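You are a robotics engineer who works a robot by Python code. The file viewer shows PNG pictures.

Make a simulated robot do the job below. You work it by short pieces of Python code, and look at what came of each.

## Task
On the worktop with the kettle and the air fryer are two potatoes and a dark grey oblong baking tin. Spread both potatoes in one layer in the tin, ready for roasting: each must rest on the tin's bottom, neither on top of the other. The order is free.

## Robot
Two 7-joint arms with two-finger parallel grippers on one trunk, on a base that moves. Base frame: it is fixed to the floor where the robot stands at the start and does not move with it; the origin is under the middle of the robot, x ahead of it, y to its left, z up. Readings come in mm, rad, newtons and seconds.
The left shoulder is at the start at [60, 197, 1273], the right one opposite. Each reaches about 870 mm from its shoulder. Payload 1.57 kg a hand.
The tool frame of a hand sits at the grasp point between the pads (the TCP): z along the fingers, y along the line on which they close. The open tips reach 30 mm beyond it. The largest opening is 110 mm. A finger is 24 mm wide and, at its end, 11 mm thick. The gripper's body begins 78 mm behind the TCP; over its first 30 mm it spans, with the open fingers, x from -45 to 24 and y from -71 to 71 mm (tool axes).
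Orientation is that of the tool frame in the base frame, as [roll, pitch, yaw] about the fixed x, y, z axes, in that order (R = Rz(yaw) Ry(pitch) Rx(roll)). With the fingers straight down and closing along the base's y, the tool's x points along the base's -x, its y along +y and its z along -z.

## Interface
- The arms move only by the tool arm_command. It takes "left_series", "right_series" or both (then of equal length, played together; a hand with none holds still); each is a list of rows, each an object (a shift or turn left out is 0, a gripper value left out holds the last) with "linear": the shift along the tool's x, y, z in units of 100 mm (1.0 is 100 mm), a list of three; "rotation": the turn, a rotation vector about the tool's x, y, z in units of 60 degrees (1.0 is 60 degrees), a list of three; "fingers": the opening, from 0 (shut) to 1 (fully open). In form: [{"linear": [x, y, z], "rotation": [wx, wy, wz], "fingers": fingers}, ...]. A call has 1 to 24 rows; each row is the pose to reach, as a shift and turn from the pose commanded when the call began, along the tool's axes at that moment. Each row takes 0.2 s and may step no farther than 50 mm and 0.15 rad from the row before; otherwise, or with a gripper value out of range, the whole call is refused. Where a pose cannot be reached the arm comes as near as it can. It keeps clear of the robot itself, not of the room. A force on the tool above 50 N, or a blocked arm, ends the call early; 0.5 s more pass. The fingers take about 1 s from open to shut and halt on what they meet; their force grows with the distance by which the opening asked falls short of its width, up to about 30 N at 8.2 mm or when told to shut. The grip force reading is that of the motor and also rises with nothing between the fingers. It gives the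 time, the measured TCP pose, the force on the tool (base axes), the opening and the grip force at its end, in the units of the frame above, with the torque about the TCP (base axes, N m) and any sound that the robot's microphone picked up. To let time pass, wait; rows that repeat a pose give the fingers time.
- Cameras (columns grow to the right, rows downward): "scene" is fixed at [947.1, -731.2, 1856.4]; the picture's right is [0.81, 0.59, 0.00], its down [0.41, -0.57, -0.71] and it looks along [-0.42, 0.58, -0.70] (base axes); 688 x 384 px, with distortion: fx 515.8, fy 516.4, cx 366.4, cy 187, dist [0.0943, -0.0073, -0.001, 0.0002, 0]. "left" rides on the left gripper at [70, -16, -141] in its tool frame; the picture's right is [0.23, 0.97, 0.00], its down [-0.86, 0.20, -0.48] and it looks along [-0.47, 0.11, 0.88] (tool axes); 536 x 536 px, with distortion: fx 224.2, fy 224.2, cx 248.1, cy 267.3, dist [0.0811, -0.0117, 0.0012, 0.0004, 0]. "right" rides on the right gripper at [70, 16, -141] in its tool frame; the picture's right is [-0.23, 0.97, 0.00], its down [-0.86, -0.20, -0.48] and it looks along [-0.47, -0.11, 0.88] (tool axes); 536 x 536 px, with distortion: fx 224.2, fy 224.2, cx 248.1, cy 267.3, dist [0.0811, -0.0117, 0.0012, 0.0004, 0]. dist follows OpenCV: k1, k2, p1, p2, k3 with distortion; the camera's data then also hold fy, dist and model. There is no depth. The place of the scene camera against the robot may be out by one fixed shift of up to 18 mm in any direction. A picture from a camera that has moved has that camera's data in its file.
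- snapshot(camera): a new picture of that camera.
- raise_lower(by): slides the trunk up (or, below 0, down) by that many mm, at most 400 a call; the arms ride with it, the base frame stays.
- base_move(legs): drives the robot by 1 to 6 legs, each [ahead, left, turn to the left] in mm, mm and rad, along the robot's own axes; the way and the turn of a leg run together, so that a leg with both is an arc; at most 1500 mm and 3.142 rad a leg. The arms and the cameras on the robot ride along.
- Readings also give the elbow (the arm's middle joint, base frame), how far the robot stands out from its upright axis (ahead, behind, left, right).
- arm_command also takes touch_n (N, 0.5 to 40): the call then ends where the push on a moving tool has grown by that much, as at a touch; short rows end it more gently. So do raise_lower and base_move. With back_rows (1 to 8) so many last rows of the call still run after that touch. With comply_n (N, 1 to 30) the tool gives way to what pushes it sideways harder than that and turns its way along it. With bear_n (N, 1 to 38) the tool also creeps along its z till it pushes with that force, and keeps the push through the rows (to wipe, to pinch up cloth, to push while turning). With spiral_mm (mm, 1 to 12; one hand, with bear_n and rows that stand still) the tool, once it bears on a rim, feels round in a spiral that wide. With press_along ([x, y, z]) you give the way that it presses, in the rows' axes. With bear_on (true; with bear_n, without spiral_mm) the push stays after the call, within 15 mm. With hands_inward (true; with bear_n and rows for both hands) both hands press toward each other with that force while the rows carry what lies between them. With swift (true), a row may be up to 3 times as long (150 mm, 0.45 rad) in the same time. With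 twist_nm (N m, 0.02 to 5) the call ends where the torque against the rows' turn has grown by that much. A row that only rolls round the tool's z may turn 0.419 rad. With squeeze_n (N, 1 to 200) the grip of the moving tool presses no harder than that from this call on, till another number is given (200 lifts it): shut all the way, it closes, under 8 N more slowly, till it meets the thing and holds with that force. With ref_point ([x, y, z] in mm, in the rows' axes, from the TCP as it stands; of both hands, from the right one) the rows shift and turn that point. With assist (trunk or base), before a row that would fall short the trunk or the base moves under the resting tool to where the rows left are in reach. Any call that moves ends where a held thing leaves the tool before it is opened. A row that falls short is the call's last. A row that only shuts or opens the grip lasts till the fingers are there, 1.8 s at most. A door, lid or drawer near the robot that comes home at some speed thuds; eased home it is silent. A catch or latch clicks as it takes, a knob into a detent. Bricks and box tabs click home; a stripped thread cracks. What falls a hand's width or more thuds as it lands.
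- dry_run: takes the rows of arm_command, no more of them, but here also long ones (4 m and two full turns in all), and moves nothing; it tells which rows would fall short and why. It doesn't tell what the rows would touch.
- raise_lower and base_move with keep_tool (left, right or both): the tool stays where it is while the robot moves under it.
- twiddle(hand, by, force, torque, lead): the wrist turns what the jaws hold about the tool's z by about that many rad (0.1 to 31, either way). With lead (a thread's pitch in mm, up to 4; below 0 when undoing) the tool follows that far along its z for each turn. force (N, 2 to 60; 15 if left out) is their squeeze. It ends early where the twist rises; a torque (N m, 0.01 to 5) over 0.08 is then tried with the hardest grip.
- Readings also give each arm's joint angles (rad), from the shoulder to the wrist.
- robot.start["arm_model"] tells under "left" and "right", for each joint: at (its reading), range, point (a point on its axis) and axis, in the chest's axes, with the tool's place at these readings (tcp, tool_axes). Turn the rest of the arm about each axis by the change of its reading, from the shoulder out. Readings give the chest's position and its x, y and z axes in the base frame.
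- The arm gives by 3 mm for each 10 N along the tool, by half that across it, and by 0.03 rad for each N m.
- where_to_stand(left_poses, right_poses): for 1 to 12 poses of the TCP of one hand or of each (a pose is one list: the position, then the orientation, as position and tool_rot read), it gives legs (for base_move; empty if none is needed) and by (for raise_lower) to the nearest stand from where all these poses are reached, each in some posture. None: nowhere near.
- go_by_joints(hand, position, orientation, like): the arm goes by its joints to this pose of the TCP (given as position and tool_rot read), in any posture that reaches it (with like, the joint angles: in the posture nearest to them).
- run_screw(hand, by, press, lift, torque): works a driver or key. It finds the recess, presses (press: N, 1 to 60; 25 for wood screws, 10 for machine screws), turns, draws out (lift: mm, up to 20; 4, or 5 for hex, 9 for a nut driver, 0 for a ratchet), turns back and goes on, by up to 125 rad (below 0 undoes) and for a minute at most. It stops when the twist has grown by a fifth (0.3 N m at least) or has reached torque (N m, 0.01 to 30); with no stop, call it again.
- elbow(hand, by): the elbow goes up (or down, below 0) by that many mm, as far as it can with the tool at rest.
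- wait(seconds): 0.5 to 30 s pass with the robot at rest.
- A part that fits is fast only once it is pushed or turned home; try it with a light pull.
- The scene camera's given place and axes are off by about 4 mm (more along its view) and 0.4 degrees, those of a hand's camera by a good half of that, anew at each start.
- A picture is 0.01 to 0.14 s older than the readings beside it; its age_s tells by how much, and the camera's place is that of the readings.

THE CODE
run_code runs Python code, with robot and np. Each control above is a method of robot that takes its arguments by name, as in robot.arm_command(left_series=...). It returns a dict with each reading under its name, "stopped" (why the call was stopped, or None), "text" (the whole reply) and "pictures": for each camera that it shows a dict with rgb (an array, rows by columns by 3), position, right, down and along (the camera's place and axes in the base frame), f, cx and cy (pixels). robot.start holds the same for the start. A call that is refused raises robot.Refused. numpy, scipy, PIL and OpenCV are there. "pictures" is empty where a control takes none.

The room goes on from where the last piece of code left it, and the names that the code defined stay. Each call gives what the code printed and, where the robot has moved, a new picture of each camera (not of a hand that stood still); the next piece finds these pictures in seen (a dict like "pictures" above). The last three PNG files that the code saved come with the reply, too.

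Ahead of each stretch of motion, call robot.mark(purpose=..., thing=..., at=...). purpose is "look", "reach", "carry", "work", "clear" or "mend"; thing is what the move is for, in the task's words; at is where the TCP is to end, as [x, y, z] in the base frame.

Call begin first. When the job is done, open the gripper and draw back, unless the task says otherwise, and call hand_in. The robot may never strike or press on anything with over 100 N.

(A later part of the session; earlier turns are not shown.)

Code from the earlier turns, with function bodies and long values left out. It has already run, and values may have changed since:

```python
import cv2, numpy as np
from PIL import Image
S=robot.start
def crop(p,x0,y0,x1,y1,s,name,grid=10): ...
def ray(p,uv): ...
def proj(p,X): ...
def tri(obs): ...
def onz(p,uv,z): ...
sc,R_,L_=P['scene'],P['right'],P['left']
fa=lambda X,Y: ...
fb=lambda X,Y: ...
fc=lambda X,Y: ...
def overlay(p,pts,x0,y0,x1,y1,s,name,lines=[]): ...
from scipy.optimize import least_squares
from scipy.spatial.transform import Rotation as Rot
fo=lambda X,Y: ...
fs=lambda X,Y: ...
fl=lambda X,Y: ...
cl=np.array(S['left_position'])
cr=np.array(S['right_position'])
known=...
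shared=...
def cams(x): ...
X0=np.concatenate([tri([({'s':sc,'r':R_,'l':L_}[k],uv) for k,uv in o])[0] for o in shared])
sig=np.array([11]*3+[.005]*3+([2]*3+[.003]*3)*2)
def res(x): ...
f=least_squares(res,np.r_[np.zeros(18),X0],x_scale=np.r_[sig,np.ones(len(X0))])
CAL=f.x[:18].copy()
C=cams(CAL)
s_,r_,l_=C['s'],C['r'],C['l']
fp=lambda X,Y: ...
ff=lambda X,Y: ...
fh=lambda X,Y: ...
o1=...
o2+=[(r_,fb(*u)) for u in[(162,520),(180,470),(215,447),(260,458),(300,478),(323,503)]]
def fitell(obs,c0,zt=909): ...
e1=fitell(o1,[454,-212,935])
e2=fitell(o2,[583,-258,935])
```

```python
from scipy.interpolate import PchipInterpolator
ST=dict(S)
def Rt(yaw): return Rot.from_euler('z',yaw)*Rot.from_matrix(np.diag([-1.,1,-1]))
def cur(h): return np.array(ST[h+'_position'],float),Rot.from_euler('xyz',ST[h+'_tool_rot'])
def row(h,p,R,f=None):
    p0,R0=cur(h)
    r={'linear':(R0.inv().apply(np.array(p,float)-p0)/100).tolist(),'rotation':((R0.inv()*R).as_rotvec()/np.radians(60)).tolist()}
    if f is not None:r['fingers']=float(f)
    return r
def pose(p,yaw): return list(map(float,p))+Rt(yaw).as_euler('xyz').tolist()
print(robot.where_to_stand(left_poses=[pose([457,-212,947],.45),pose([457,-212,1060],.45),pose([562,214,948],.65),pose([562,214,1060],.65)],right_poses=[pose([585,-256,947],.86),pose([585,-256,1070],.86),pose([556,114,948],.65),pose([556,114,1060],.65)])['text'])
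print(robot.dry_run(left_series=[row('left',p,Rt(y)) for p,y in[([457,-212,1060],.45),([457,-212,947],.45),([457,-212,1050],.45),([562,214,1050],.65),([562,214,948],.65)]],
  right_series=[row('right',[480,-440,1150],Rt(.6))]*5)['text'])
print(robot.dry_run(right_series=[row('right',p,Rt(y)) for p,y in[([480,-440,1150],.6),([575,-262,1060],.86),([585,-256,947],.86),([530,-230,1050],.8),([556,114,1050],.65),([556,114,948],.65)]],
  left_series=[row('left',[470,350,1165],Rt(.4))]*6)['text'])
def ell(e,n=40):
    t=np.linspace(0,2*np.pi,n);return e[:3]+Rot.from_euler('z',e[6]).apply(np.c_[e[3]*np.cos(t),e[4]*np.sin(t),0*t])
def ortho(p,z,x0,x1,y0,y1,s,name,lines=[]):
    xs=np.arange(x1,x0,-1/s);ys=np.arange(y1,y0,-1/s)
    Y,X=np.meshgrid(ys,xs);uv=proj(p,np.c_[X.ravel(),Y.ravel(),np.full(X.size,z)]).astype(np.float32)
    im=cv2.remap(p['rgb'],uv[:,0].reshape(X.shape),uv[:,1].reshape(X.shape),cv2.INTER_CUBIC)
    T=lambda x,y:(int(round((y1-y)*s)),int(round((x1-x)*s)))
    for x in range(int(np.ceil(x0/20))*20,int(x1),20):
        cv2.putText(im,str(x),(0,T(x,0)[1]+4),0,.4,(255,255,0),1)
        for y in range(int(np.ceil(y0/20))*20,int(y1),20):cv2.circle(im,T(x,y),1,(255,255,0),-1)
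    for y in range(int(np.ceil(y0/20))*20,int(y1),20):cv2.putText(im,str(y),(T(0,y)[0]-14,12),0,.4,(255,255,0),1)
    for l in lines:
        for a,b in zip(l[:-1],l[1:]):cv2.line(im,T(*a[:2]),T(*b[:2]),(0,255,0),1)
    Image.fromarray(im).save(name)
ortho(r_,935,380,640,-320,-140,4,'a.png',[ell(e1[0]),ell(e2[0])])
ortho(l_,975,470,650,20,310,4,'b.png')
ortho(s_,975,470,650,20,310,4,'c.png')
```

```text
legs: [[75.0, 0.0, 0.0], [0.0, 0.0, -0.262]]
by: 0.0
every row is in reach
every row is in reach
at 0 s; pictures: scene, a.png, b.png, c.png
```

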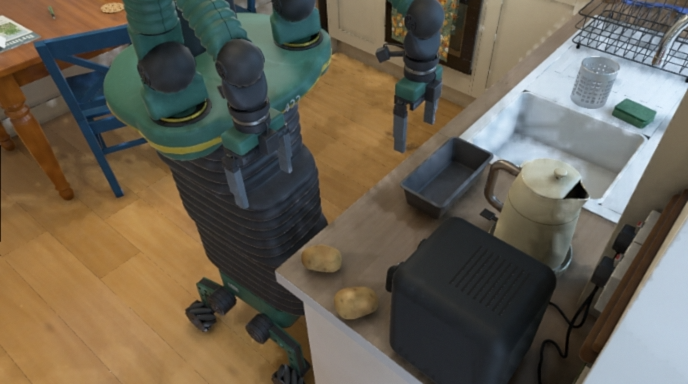

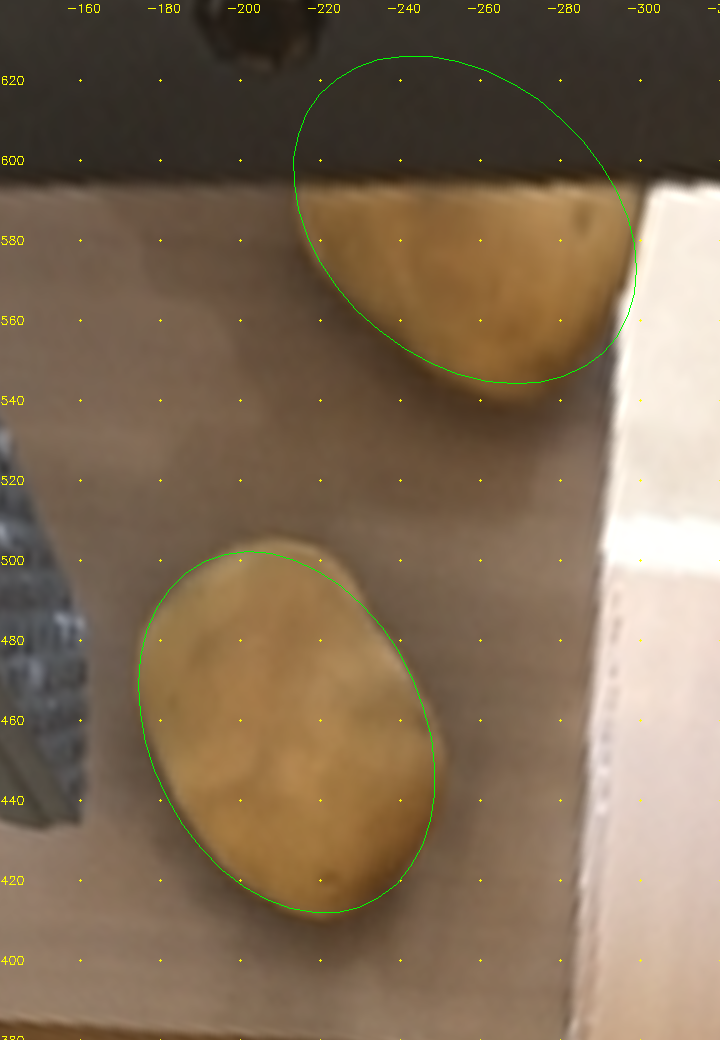

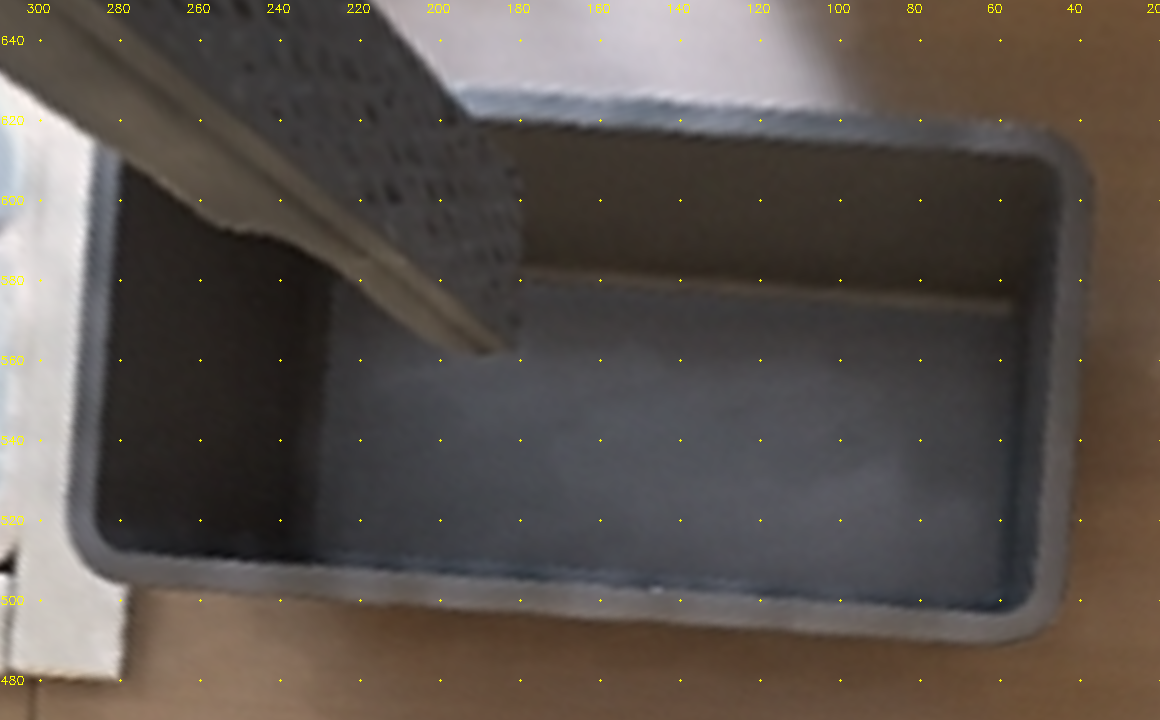

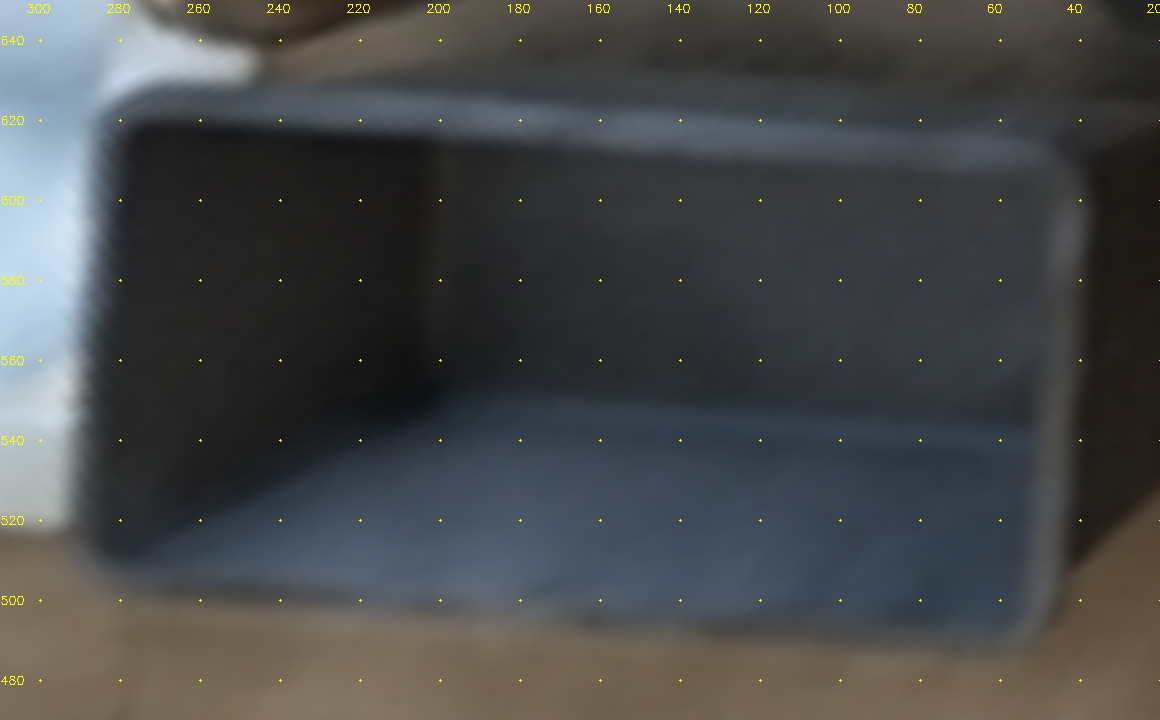

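```python
def yawof(h):
    v=-cur(h)[1].as_matrix()[:,0];return np.arctan2(v[1],v[0])
from scipy.spatial.transform import Slerp
def path(h,wps,n,yaw,f=None,turn=(0,1),fspan=(0,1),f0=None):
    p0,R0=cur(h);W=np.array([p0]+list(wps),float)
    d=np.r_[0,np.cumsum(np.linalg.norm(np.diff(W,axis=0),axis=1))]
    D=PchipInterpolator(d/d[-1],W)(np.linspace(0,1,400))
    a=np.r_[0,np.cumsum(np.linalg.norm(np.diff(D,axis=0),axis=1))];a/=a[-1]
    t=(np.arange(n)+.5)/n;v=np.sin(np.clip(np.minimum(t,1-t)/.3,0,1)*np.pi/2);s=np.cumsum(v)/v.sum()
    sl=Slerp([0,1],Rot.concatenate([R0,Rt(yaw)]));out=[]
    if f0 is None:f0=ST[h+'_grip_width']/110
    for u in s:
        p=[np.interp(u,a,D[:,i]) for i in range(3)]
        k=np.clip((u-turn[0])/(turn[1]-turn[0]),0,1);g=np.clip((u-fspan[0])/(fspan[1]-fspan[0]),0,1)
        out.append(row(h,p,sl(k),None if f is None else np.clip(f0+(f-f0)*g,0,1)))
    return out
def go(**k):
    r=robot.arm_command(**k);ST.update(r);print(r['text']);return r
ls=path('left',[[462,-170,1085],[458,-212,1020]],14,.33)
rs=path('right',[[470,-450,1150]],10,.6);rs+=[rs[-1]]*4
t=robot.dry_run(left_series=ls,right_series=rs)['text'];print(t)
if 'every row' in t:
    robot.mark(purpose='reach',thing='near potato',at=[458,-212,948])
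    r=go(left_series=ls,right_series=rs)
```

```text
every row is in reach
clock: 4.1
left_position: [454.9, -210.2, 1021.8]
left_tool_rot: [3.139, 0.004, -2.813]
left_ft_force: [-0.4, -0.9, -0.1]
left_torque: [0.02, -0.03, 0.0]
left_grip_width: 110.0
left_grip_force: 0.1
left_joint angles: [-0.457, 1.138, 0.691, 1.115, -0.707, 1.11, 1.482]
left_elbow: [313.7, 49.8, 1378.0]
right_position: [467.3, -449.2, 1153.1]
right_tool_rot: [3.14, -0.001, -2.54]
right_ft_force: [-0.5, 0.5, -0.3]
right_torque: [0.02, 0.0, -0.04]
right_grip_width: 110.0
right_grip_force: 0.1
right_joint angles: [0.527, 0.534, -0.037, 1.559, 0.019, 1.047, -1.169]
right_elbow: [221.3, -291.6, 1523.9]
left joints allow a turn about the tool's z of: [4.538, -0.175]
right joints allow a turn about the tool's z of: [4.887, -2.443]
trunk travel left (down, up): [-768.0, 222.0]
robot x, y, heading: [0.8, 0.1, 0.002]
stands out: [520.0, 290.0, 284.0, 515.0]
chest position: [2.7, -3.0, 1272.5]
chest axes: [[1.0, 0.0, -0.0022], [0.0, 1.0, 0.0022], [0.0022, -0.0022, 1.0]]
at 4 s; pictures: scene, right, left
```

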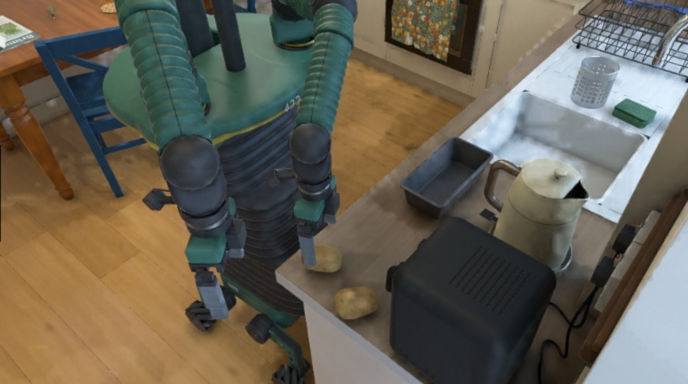

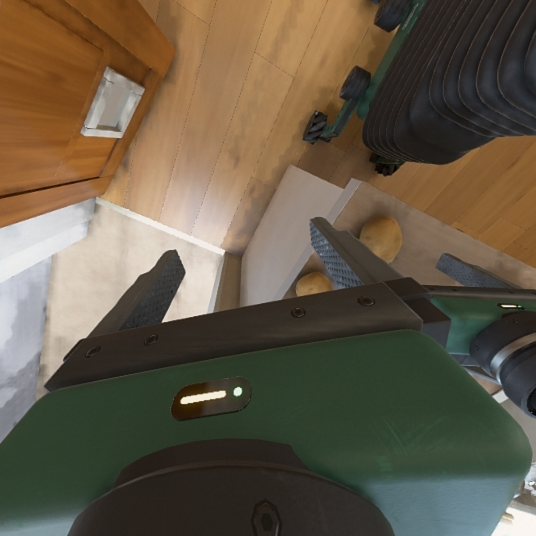

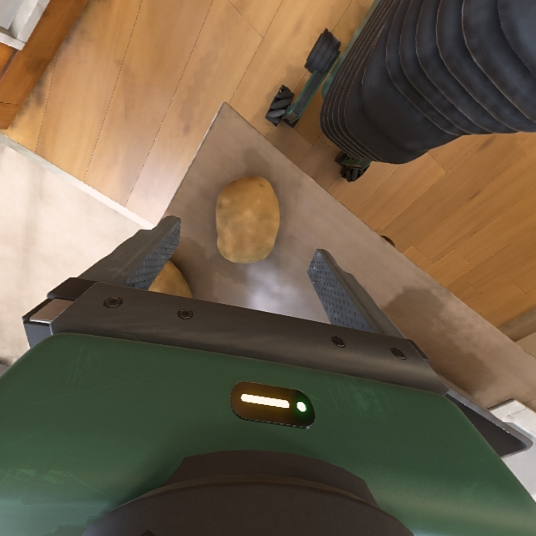

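```python
V1=dict(seen)
def fingers(c,yaw,w,z=935):
    out=[]
    for s in(-1,1):
        q=np.array([[-12,s*w/2,0],[12,s*w/2,0],[12,s*(w/2+11),0],[-12,s*(w/2+11),0],[-12,s*w/2,0]])
        out.append(np.r_[c[:2],z]+Rot.from_euler('z',yaw).apply(q))
    return out
ortho(V1['left'],935,370,600,-320,-120,4,'a.png',[ell(e1[0])]+fingers([458,-212],.33,110))
crop(V1['left'],190,85,310,280,5,'b.png')
crop(V1['right'],280,165,420,310,6,'c.png')
print(tri([(V1['left'],(225,102)),(V1['right'],(362,181)),(r_,fb(95,127)),(s_,fa(60,643))]))
```

```text
(array([ 381. , -283.3,  906.2]), [2.7, 3.6, 0.4, 2.8])
at 4 s; pictures: a.png, b.png, c.png
```

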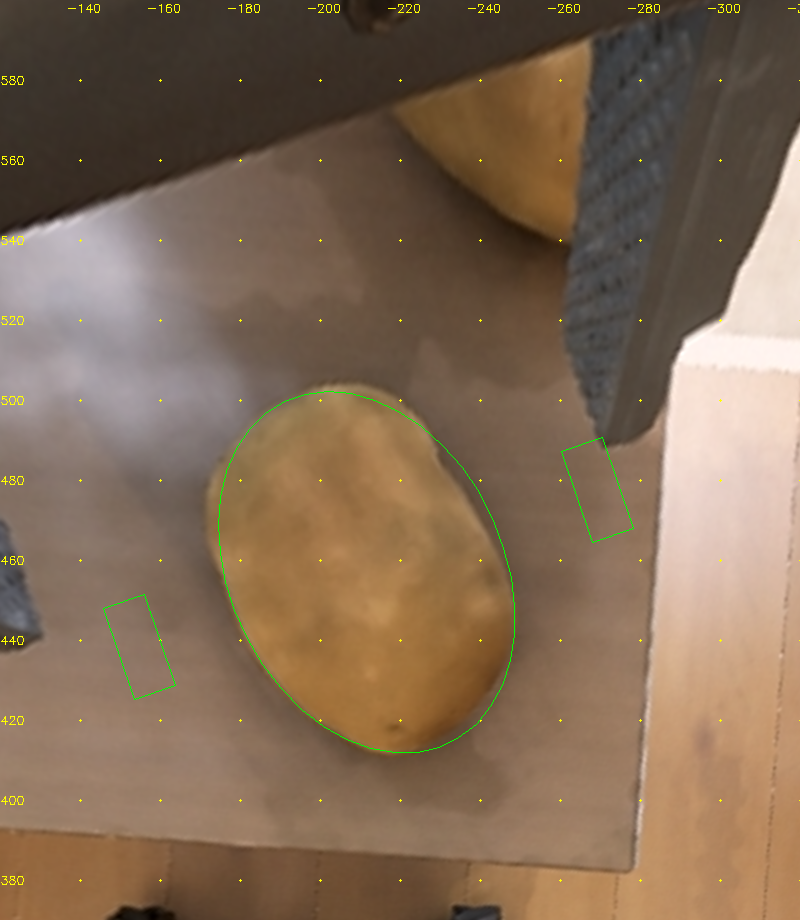

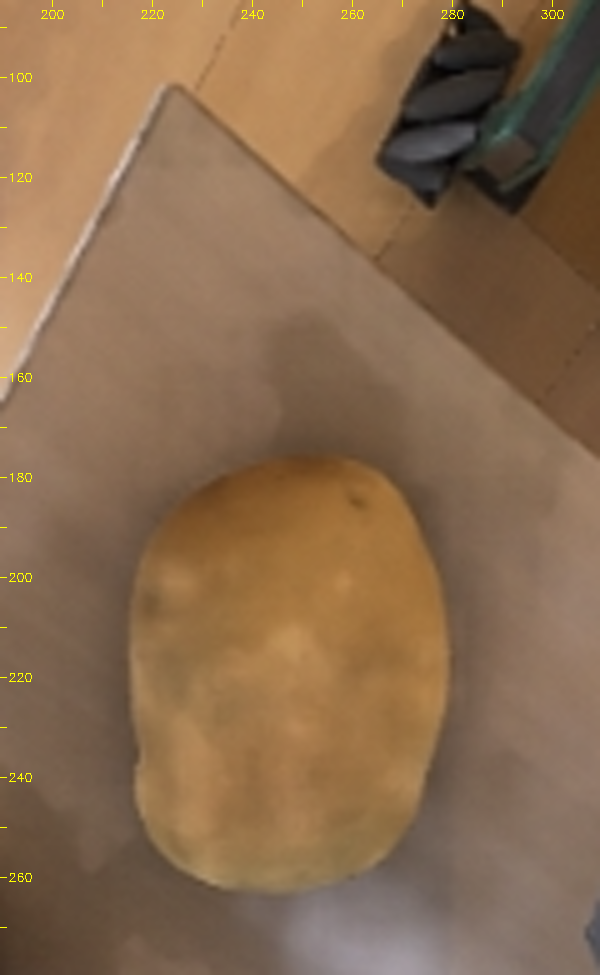

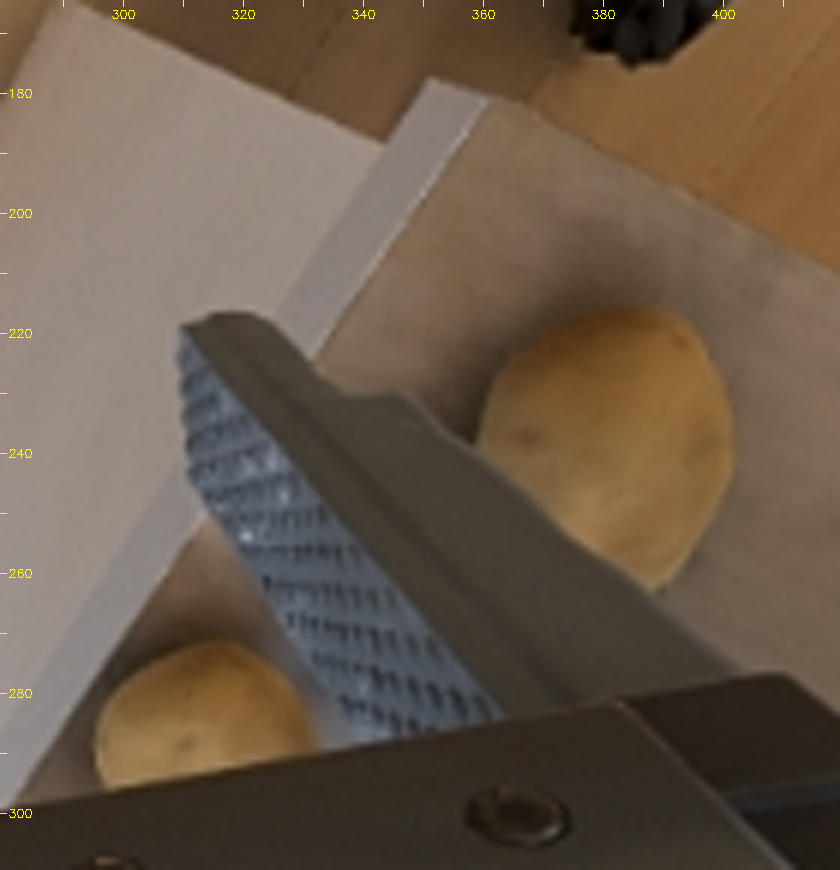

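```python
ls=path('left',[[457.5,-210,985],[458,-210,946]],6,.44)
t=robot.dry_run(left_series=ls)['text'];print(t)
if 'every row' in t:
    robot.mark(purpose='reach',thing='near potato',at=[458,-210,946])
    ls+=[dict(ls[-1]),dict(ls[-1],fingers=0.0)]
    r=go(left_series=ls,squeeze_n=25)
```

```text
every row is in reach
clock: 7.4
left_position: [460.4, -210.6, 945.9]
left_tool_rot: [3.141, -0.004, -2.7]
left_ft_force: [0.7, 0.2, -0.9]
left_mean force: [0.08, -0.16, 0.09]
left_torque: [-0.01, -0.01, 0.02]
left_grip_width: 62.9
left_grip_force: 23.7
left_joint angles: [-0.456, 1.312, 0.717, 1.047, -0.826, 1.04, 1.616]
left_elbow: [323.0, 41.3, 1323.2]
right_position: [467.7, -449.3, 1152.9]
right_tool_rot: [3.14, -0.001, -2.54]
right_ft_force: [0.0, 0.3, -0.6]
right_mean force: [0.07, -0.08, 0.03]
right_torque: [0.01, -0.01, -0.02]
right_grip_width: 110.0
right_grip_force: 0.2
right_joint angles: [0.527, 0.532, -0.037, 1.557, 0.019, 1.051, -1.168]
right_elbow: [221.9, -291.6, 1519.0]
left joints allow a turn about the tool's z of: [4.712, 0.0]
trunk travel left (down, up): [-768.0, 222.0]
robot x, y, heading: [0.8, 0.1, 0.002]
stands out: [520.0, 290.0, 284.0, 515.0]
chest position: [2.3, -2.8, 1271.9]
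chest axes: [[1.0, 0.0, -0.0025], [0.0, 1.0, 0.0024], [0.0025, -0.0024, 1.0]]
at 7 s; pictures: scene, left
```

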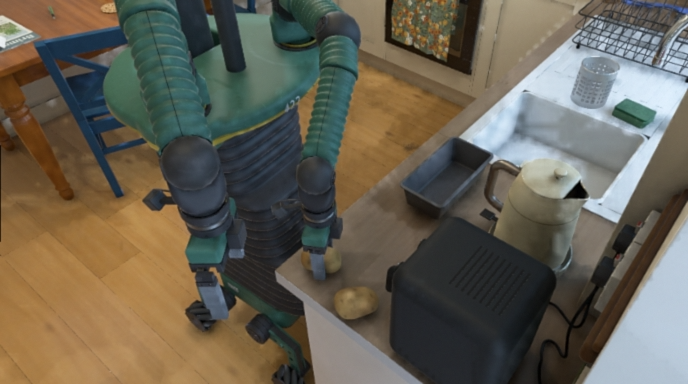

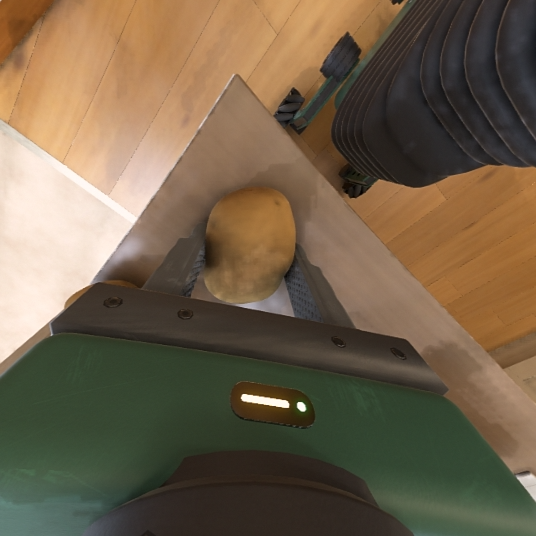

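```python
V2=dict(seen)
ls=path('left',[[461,-205,1000],[475,-120,1052],[535,110,1058],[563,214,1030]],20,.6,turn=(.3,1))
t=robot.dry_run(left_series=ls)['text'];print(t)
if 'every row' in t:
    robot.mark(purpose='carry',thing='near potato',at=[563,214,948])
    r=go(left_series=ls+[ls[-1]]*2)
```

```text
every row is in reach
clock: 12.6
left_position: [564.1, 211.4, 1029.3]
left_tool_rot: [-3.14, 0.001, -2.545]
left_ft_force: [-0.2, 0.5, -2.0]
left_mean force: [-0.09, 0.11, -1.33]
left_torque: [0.03, 0.0, -0.03]
left_grip_width: 62.9
left_grip_force: 23.6
left_joint angles: [0.508, 0.956, 0.735, 1.513, -0.733, 0.956, 1.042]
left_elbow: [308.2, 308.7, 1429.4]
right_position: [467.7, -448.5, 1152.1]
right_tool_rot: [3.14, -0.001, -2.54]
right_ft_force: [0.5, -0.7, 0.7]
right_mean force: [-0.14, -0.4, -0.04]
right_torque: [-0.01, 0.0, -0.03]
right_grip_width: 110.0
right_grip_force: 0.1
right_joint angles: [0.529, 0.536, -0.035, 1.553, 0.021, 1.051, -1.171]
right_elbow: [222.7, -295.2, 1521.3]
left joints allow a turn about the tool's z of: [4.189, -2.967]
trunk travel left (down, up): [-768.0, 222.0]
robot x, y, heading: [0.8, 0.1, 0.002]
stands out: [615.0, 289.0, 380.0, 514.0]
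chest position: [3.5, -0.4, 1270.9]
chest axes: [[1.0, 0.0, -0.0028], [0.0, 1.0, 0.0004], [0.0028, -0.0004, 1.0]]
at 13 s; pictures: scene, left
```

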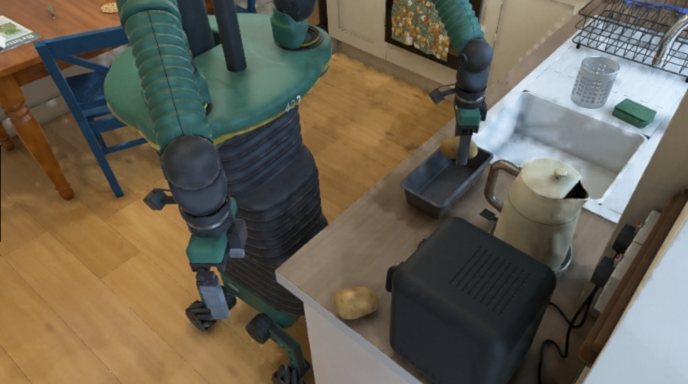

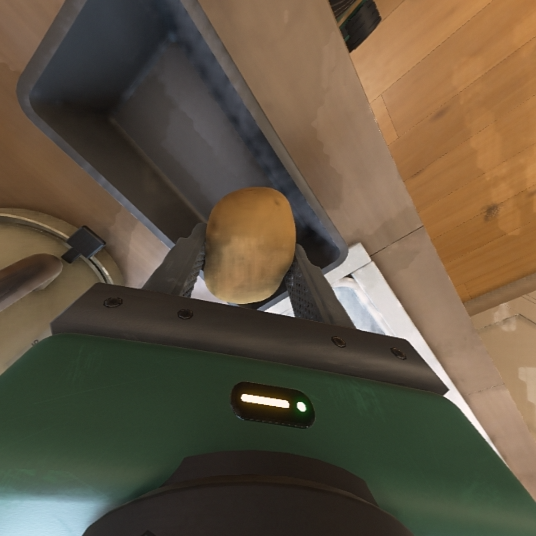

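```python
V3=dict(seen)
pe=np.array([561,213,935,47,33,26,.6])
ortho(V3['left'],975,470,650,20,310,4,'a.png',[ell(pe)]+fingers([563,214],.6,75))
ortho(V3['left'],911,470,650,20,310,4,'b.png',[ell(pe)]+fingers([563,214],.6,75))
ortho(V3['left'],1018,470,650,120,310,4,'c.png',fingers([564.1,211.4],.597,63))
print(tri([(V3['left'],(17,97)),(L_,fl(88,535)),(R_,fb(925,500))]),tri([(V3['left'],(348,253)),(L_,fl(1137,355))]))
print(tri([(V3['left'],(110,116)),(L_,fl(175,408))]))
```

```text
(array([613.4,  38.4, 973.3]), [1.4, 2.5, 1.7]) (array([507.2, 290.8, 970.2]), [1.5, 1.5])
(array([595.9,  58.3, 914.1]), [0.6, 0.6])
at 13 s; pictures: a.png, b.png, c.png
```

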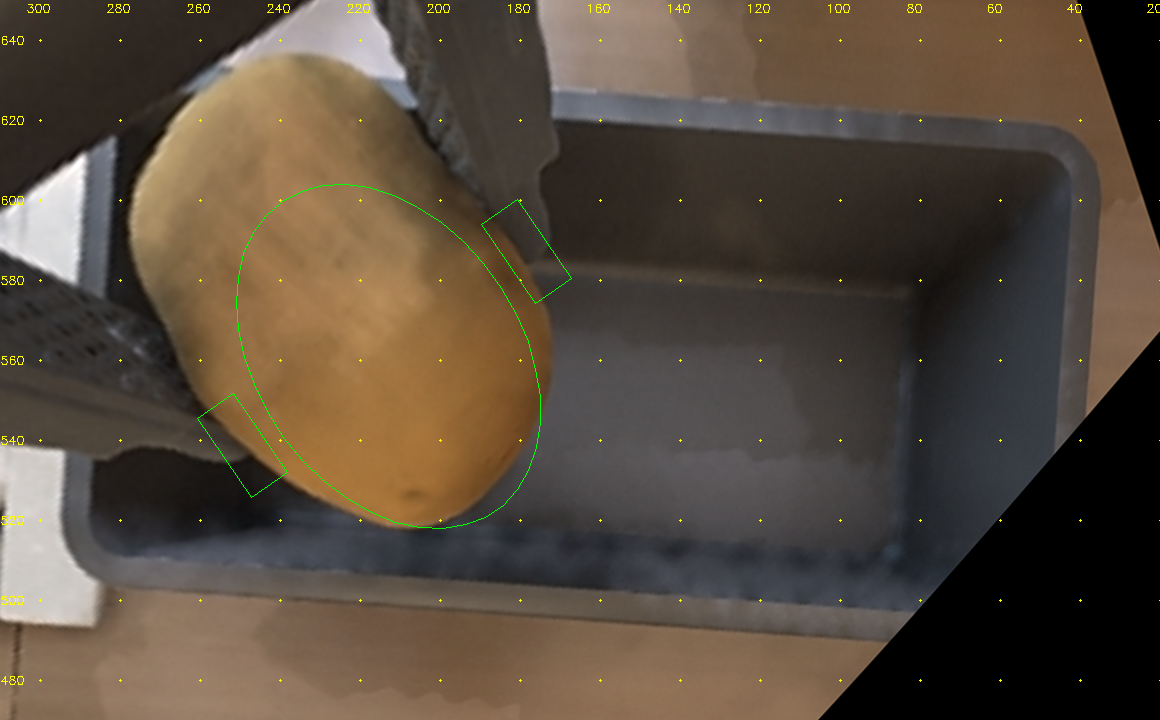

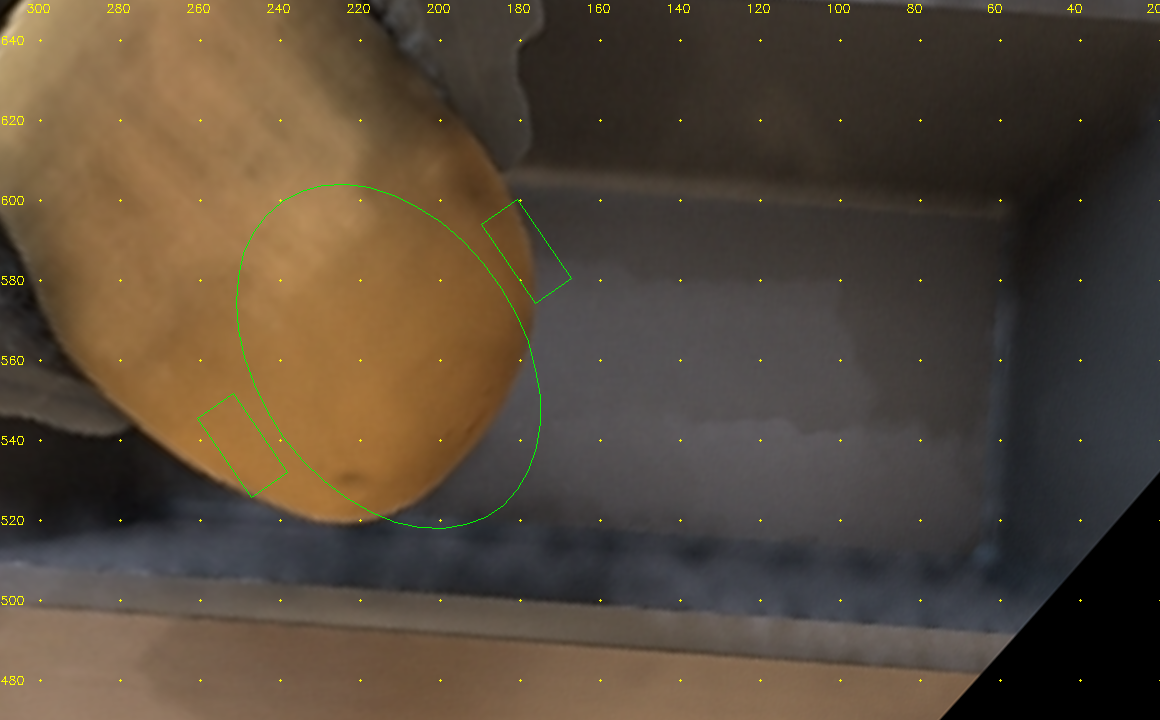

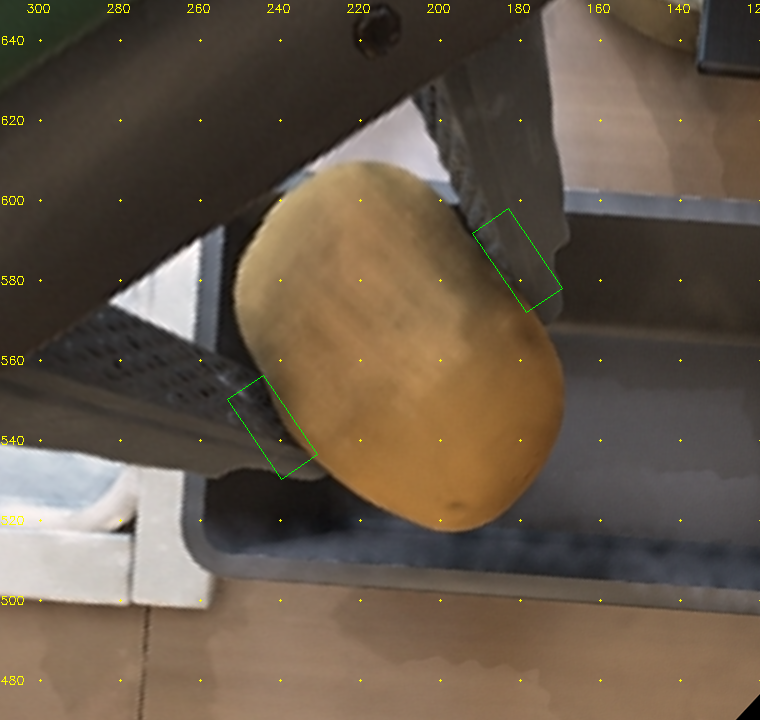

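```python
robot.mark(purpose='carry',thing='near potato',at=[565,216,948])
r=go(left_series=path('left',[[564.5,215,1000],[564.5,215,966]],6,.7,turn=(0,.6)))
if not r['stopped'] and np.linalg.norm(np.array(r['left_position'][:2])-[564.5,215])<4.5:
    r=go(left_series=path('left',[[565,215,941]],10,.7),touch_n=2.5)
```

```text
clock: 14.3
left_position: [562.3, 216.5, 964.5]
left_tool_rot: [-3.139, 0.003, -2.442]
left_ft_force: [1.2, -0.2, -1.8]
left_torque: [0.02, 0.01, -0.01]
left_grip_width: 62.9
left_grip_force: 23.0
left_joint angles: [0.468, 1.068, 0.651, 1.501, -0.792, 0.841, 1.175]
left_elbow: [323.2, 304.5, 1398.4]
right_position: [467.7, -448.5, 1152.1]
right_tool_rot: [3.14, -0.001, -2.54]
right_ft_force: [0.1, 0.8, -0.4]
right_torque: [0.0, 0.0, 0.0]
right_grip_width: 110.0
right_grip_force: 0.0
right_joint angles: [0.529, 0.536, -0.035, 1.555, 0.021, 1.051, -1.171]
right_elbow: [222.7, -295.2, 1521.3]
left joints allow a turn about the tool's z of: [4.363, -2.793]
trunk travel left (down, up): [-768.0, 222.0]
robot x, y, heading: [0.8, 0.1, 0.002]
stands out: [616.0, 289.0, 379.0, 514.0]
chest position: [3.6, -0.4, 1270.9]
chest axes: [[1.0, 0.0, -0.0029], [0.0, 1.0, 0.0004], [0.0029, -0.0004, 1.0]]
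clock: 16.4
left_position: [563.2, 216.7, 949.8]
left_tool_rot: [3.141, -0.006, -2.441]
left_ft_force: [-0.2, 0.1, -1.9]
left_torque: [0.01, -0.05, -0.04]
left_grip_width: 62.9
left_grip_force: 24.1
left_joint angles: [0.452, 1.11, 0.634, 1.466, -0.792, 0.834, 1.162]
left_elbow: [329.8, 304.2, 1385.1]
right_position: [467.9, -448.6, 1151.9]
right_tool_rot: [3.14, -0.001, -2.54]
right_ft_force: [0.6, -0.2, 0.5]
right_torque: [-0.03, 0.01, 0.04]
right_grip_width: 110.0
right_grip_force: 0.0
right_joint angles: [0.529, 0.536, -0.035, 1.553, 0.021, 1.052, -1.171]
right_elbow: [222.7, -295.2, 1521.3]
left joints allow a turn about the tool's z of: [4.363, -2.793]
trunk travel left (down, up): [-767.0, 223.0]
robot x, y, heading: [0.8, 0.1, 0.002]
stands out: [620.0, 289.0, 378.0, 514.0]
chest position: [3.5, -0.5, 1270.8]
chest axes: [[1.0, 0.0, -0.0029], [0.0, 1.0, 0.0005], [0.0029, -0.0005, 1.0]]
stopped in row 8 (left hand): the force on the tool changed by as much as was asked; the commanded pose now lies on the row's line, as far along as the tool got
at 16 s; pictures: scene, left
```

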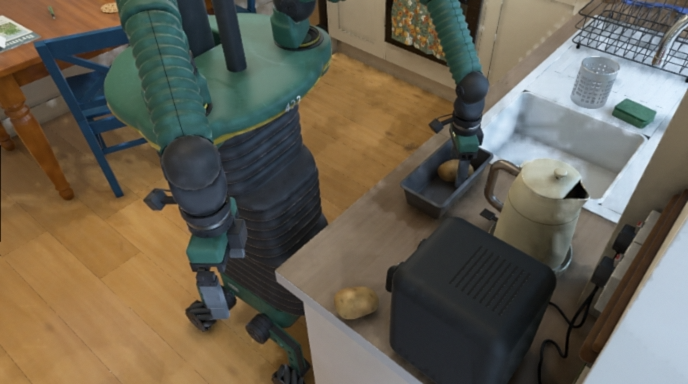

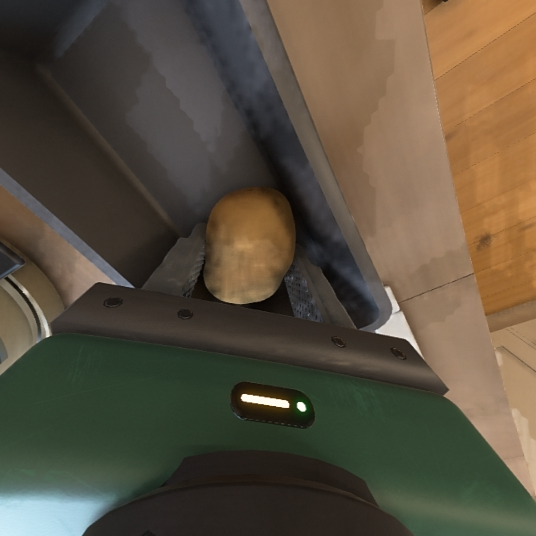

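```python
p0,R0=cur('left');fo_=73/110
ls=[row('left',p0,R0,fo_)]*2+path('left',[[p0[0],p0[1],985],[p0[0],p0[1],1020],[535,275,1110],[470,380,1160]],14,.3,f=fo_,f0=fo_,turn=(.35,1))
t=robot.dry_run(left_series=ls)['text'];print(t)
if 'every row' in t:
    robot.mark(purpose='clear',thing='near potato',at=[470,380,1160])
    r=go(left_series=ls)
    rs=path('right',[[555,-300,1085],[583,-258,1020]],11,.86,turn=(0,.7))
    t=robot.dry_run(right_series=rs)['text'];print(t)
    if 'every row' in t and not r['stopped']:
        robot.mark(purpose='reach',thing='far potato',at=[585,-256,946])
        r=go(right_series=rs)
```

```text
every row is in reach
clock: 20.3
left_position: [470.8, 376.9, 1162.5]
left_tool_rot: [-3.141, 0.004, -2.839]
left_ft_force: [-0.3, 0.1, 0.7]
left_torque: [-0.01, -0.02, -0.01]
left_grip_width: 73.2
left_grip_force: 0.1
left_joint angles: [1.121, 0.639, 0.981, 1.689, -0.578, 1.126, 0.326]
left_elbow: [174.6, 364.0, 1510.0]
right_position: [466.8, -448.1, 1154.0]
right_tool_rot: [3.14, -0.001, -2.54]
right_ft_force: [0.1, 0.7, -0.3]
right_torque: [0.0, 0.04, 0.0]
right_grip_width: 110.0
right_grip_force: 0.1
right_joint angles: [0.529, 0.539, -0.035, 1.552, 0.021, 1.052, -1.171]
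right_elbow: [222.7, -295.2, 1521.3]
left joints allow a turn about the tool's z of: [3.665, -2.967]
trunk travel left (down, up): [-767.0, 223.0]
robot x, y, heading: [0.8, 0.1, 0.002]
stands out: [520.0, 289.0, 442.0, 514.0]
chest position: [2.7, 0.6, 1270.9]
chest axes: [[1.0, 0.0, -0.0021], [0.0, 1.0, -0.0001], [0.0021, 0.0001, 1.0]]
every row is in reach
clock: 23.3
left_position: [470.8, 377.4, 1159.1]
left_tool_rot: [-3.141, 0.004, -2.837]
left_ft_force: [0.7, 0.2, 0.1]
left_torque: [0.01, 0.01, -0.01]
left_grip_width: 73.2
left_grip_force: 0.0
left_joint angles: [1.121, 0.637, 0.981, 1.691, -0.578, 1.126, 0.328]
left_elbow: [174.6, 364.0, 1510.0]
right_position: [583.4, -258.8, 1018.8]
right_tool_rot: [3.138, -0.004, -2.283]
right_ft_force: [0.0, 0.5, 0.2]
right_torque: [-0.01, 0.02, -0.05]
right_grip_width: 110.0
right_grip_force: 0.1
right_joint angles: [0.157, 0.901, 0.059, 1.375, -0.061, 0.867, -0.939]
right_elbow: [323.9, -237.1, 1436.8]
right joints allow a turn about the tool's z of: [4.538, -2.618]
trunk travel left (down, up): [-767.0, 223.0]
robot x, y, heading: [0.8, 0.1, 0.002]
stands out: [645.0, 289.0, 443.0, 323.0]
chest position: [4.2, 0.2, 1272.2]
chest axes: [[1.0, 0.0, -0.0027], [0.0, 1.0, -0.0007], [0.0027, 0.0007, 1.0]]
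at 23 s; pictures: scene, right, left
```

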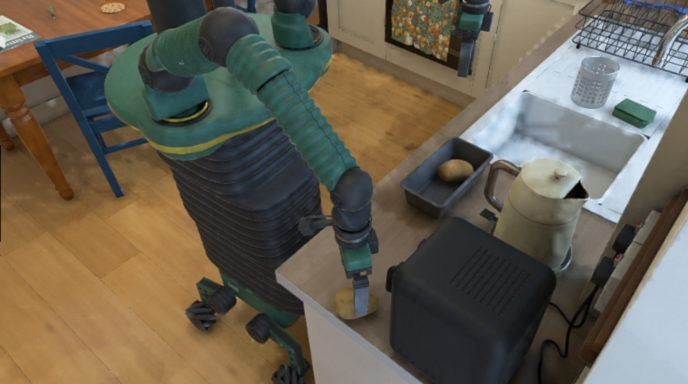

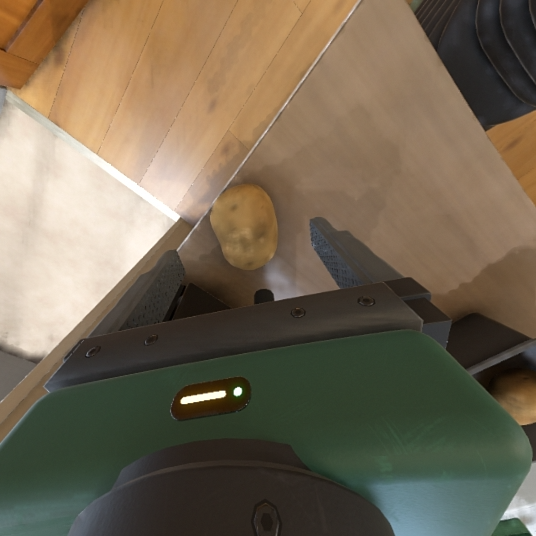

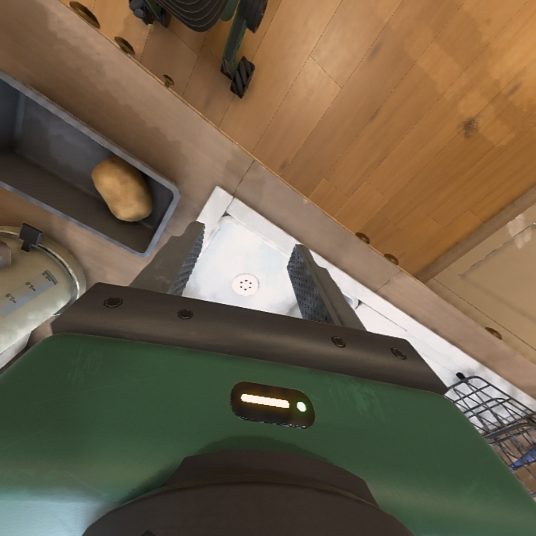

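```python
V4=dict(seen)
def box(c,yaw,x0,x1,y0,y1): return np.r_[c[:2],0]+Rt(yaw).apply([[x0,y0,0],[x1,y0,0],[x1,y1,0],[x0,y1,0],[x0,y0,0]])
ortho(V4['right'],935,500,720,-340,-150,4,'a.png',[ell(e2[0]),box([585,-256],.86,-45,24,-71,71)]+fingers([585,-256],.86,110))
ortho(V4['left'],937,470,650,20,310,3,'b.png')
crop(V4['scene'],280,130,520,340,4,'c.png')
```

```text
at 23 s; pictures: a.png, b.png, c.png
```

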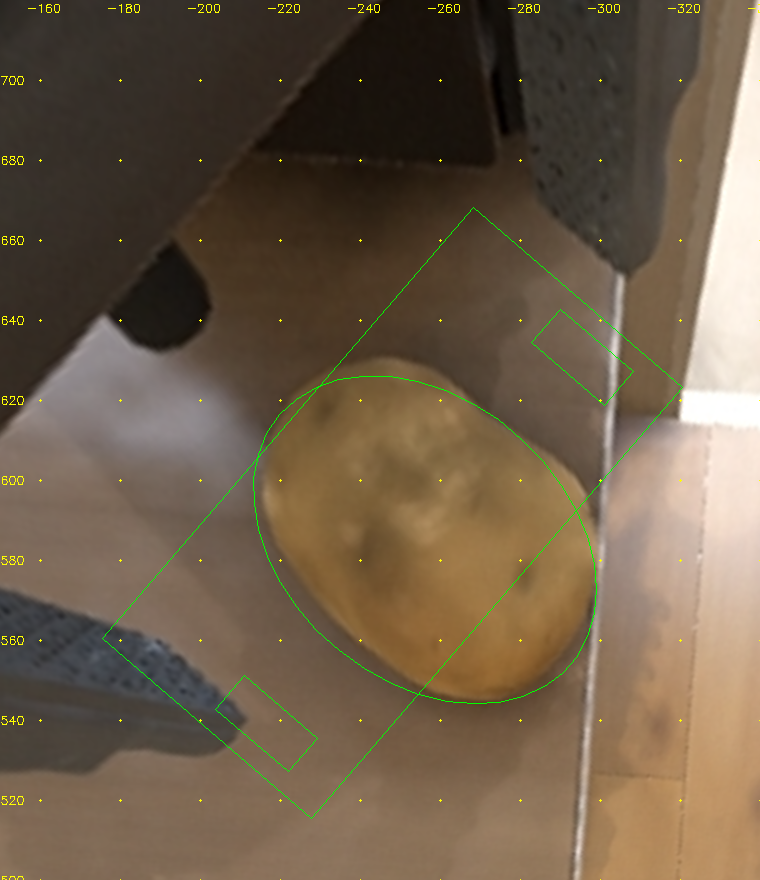

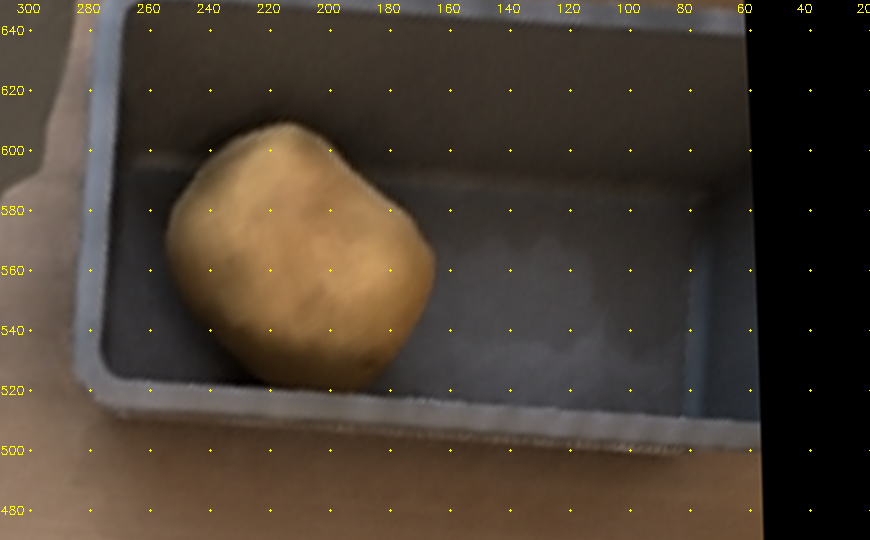

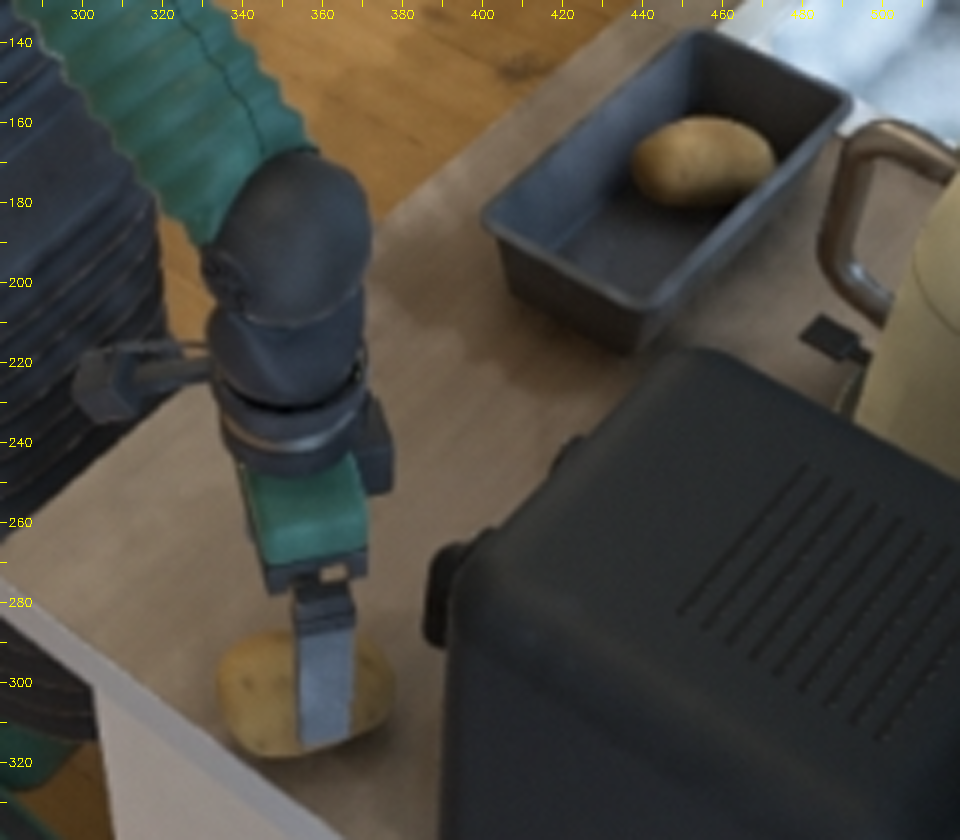

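```python
rs=path('right',[[584,-257.5,985],[584.5,-257.5,946]],6,.85,f=98/110)
t=robot.dry_run(right_series=rs)['text'];print(t)
if 'every row' in t:
    robot.mark(purpose='reach',thing='far potato',at=[585,-257,946])
    rs+=[dict(rs[-1]),dict(rs[-1],fingers=0.0)]
    r=go(right_series=rs,squeeze_n=25)
```

```text
every row is in reach
clock: 26.4
left_position: [470.6, 377.3, 1159.2]
left_tool_rot: [-3.141, 0.004, -2.837]
left_ft_force: [-0.3, -0.2, -0.8]
left_mean force: [-0.08, -0.04, -0.1]
left_torque: [-0.02, 0.01, -0.03]
left_grip_width: 73.2
left_grip_force: 0.0
left_joint angles: [1.121, 0.637, 0.981, 1.691, -0.578, 1.126, 0.328]
left_elbow: [174.6, 364.0, 1510.0]
right_position: [585.1, -258.3, 946.0]
right_tool_rot: [-3.139, 0.003, -2.293]
right_ft_force: [0.4, -1.1, 1.9]
right_mean force: [0.0, -0.19, 0.42]
right_torque: [-0.04, -0.03, -0.01]
right_grip_width: 65.3
right_grip_force: 24.0
right_joint angles: [0.15, 1.061, 0.054, 1.332, -0.068, 0.745, -0.923]
right_elbow: [345.7, -240.0, 1389.1]
right joints allow a turn about the tool's z of: [4.538, -2.618]
trunk travel left (down, up): [-767.0, 223.0]
robot x, y, heading: [0.8, 0.1, 0.002]
stands out: [643.0, 289.0, 443.0, 321.0]
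chest position: [3.9, 0.1, 1272.2]
chest axes: [[1.0, 0.0, -0.0025], [0.0, 1.0, -0.0006], [0.0025, 0.0006, 1.0]]
at 26 s; pictures: scene, right
```

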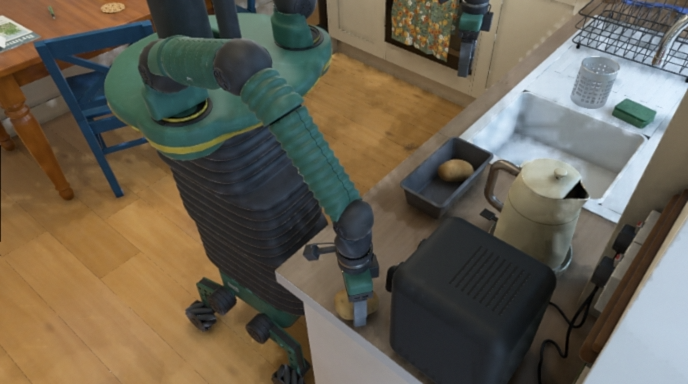

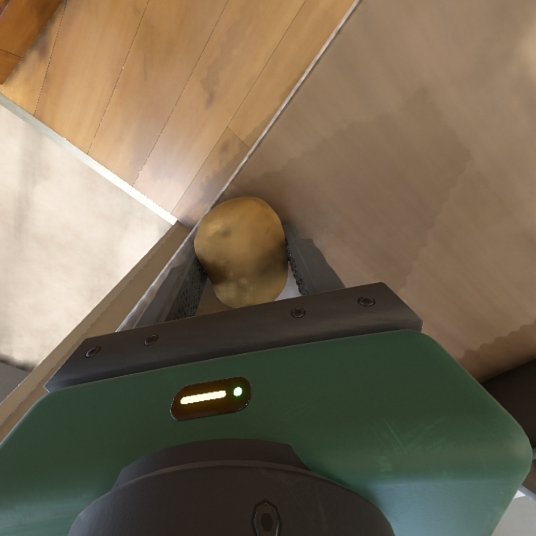

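```python
rs=path('right',[[578,-258,990],[538,-195,1045],[538,0,1055],[558,112,1026]],18,.7,turn=(.3,1))
t=robot.dry_run(right_series=rs)['text'];print(t)
if 'every row' in t:
    robot.mark(purpose='carry',thing='far potato',at=[558,112,949])
    r=go(right_series=rs+[rs[-1]])
    V5={k:robot.snapshot(camera=k)['pictures'][k] for k in('right','left','scene')}
    c=r['right_position']
    pe=np.array([558,112,935,47,34,26,.7])
    ortho(V5['right'],974,470,650,20,310,4,'a.png',[ell(pe)]+fingers([558,112],.7,75))
    ortho(V5['right'],c[2]-11,470,650,20,210,4,'b.png',fingers(c,yawof('right'),65))
```

```text
every row is in reach
clock: 30.7
left_position: [470.7, 377.7, 1159.0]
left_tool_rot: [-3.141, 0.004, -2.837]
left_ft_force: [0.0, 0.4, 0.0]
left_torque: [-0.01, 0.01, 0.01]
left_grip_width: 73.2
left_grip_force: 0.2
left_joint angles: [1.119, 0.635, 0.981, 1.693, -0.578, 1.126, 0.332]
left_elbow: [171.9, 363.9, 1512.4]
right_position: [556.3, 111.5, 1024.6]
right_tool_rot: [3.14, -0.002, -2.439]
right_ft_force: [-0.2, -0.3, -1.5]
right_torque: [0.03, 0.03, 0.01]
right_grip_width: 65.3
right_grip_force: 24.1
right_joint angles: [-0.485, 1.091, 0.152, 0.981, -0.152, 1.079, -0.077]
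right_elbow: [318.1, -56.5, 1384.6]
right joints allow a turn about the tool's z of: [0.0, -3.142]
trunk travel left (down, up): [-767.0, 223.0]
robot x, y, heading: [0.8, 0.1, 0.002]
stands out: [611.0, 290.0, 444.0, 285.0]
chest position: [3.7, 2.9, 1271.0]
chest axes: [[1.0, 0.0, -0.0027], [0.0, 1.0, -0.0021], [0.0027, 0.0021, 1.0]]
at 31 s; pictures: scene, right, a.png, b.png
```

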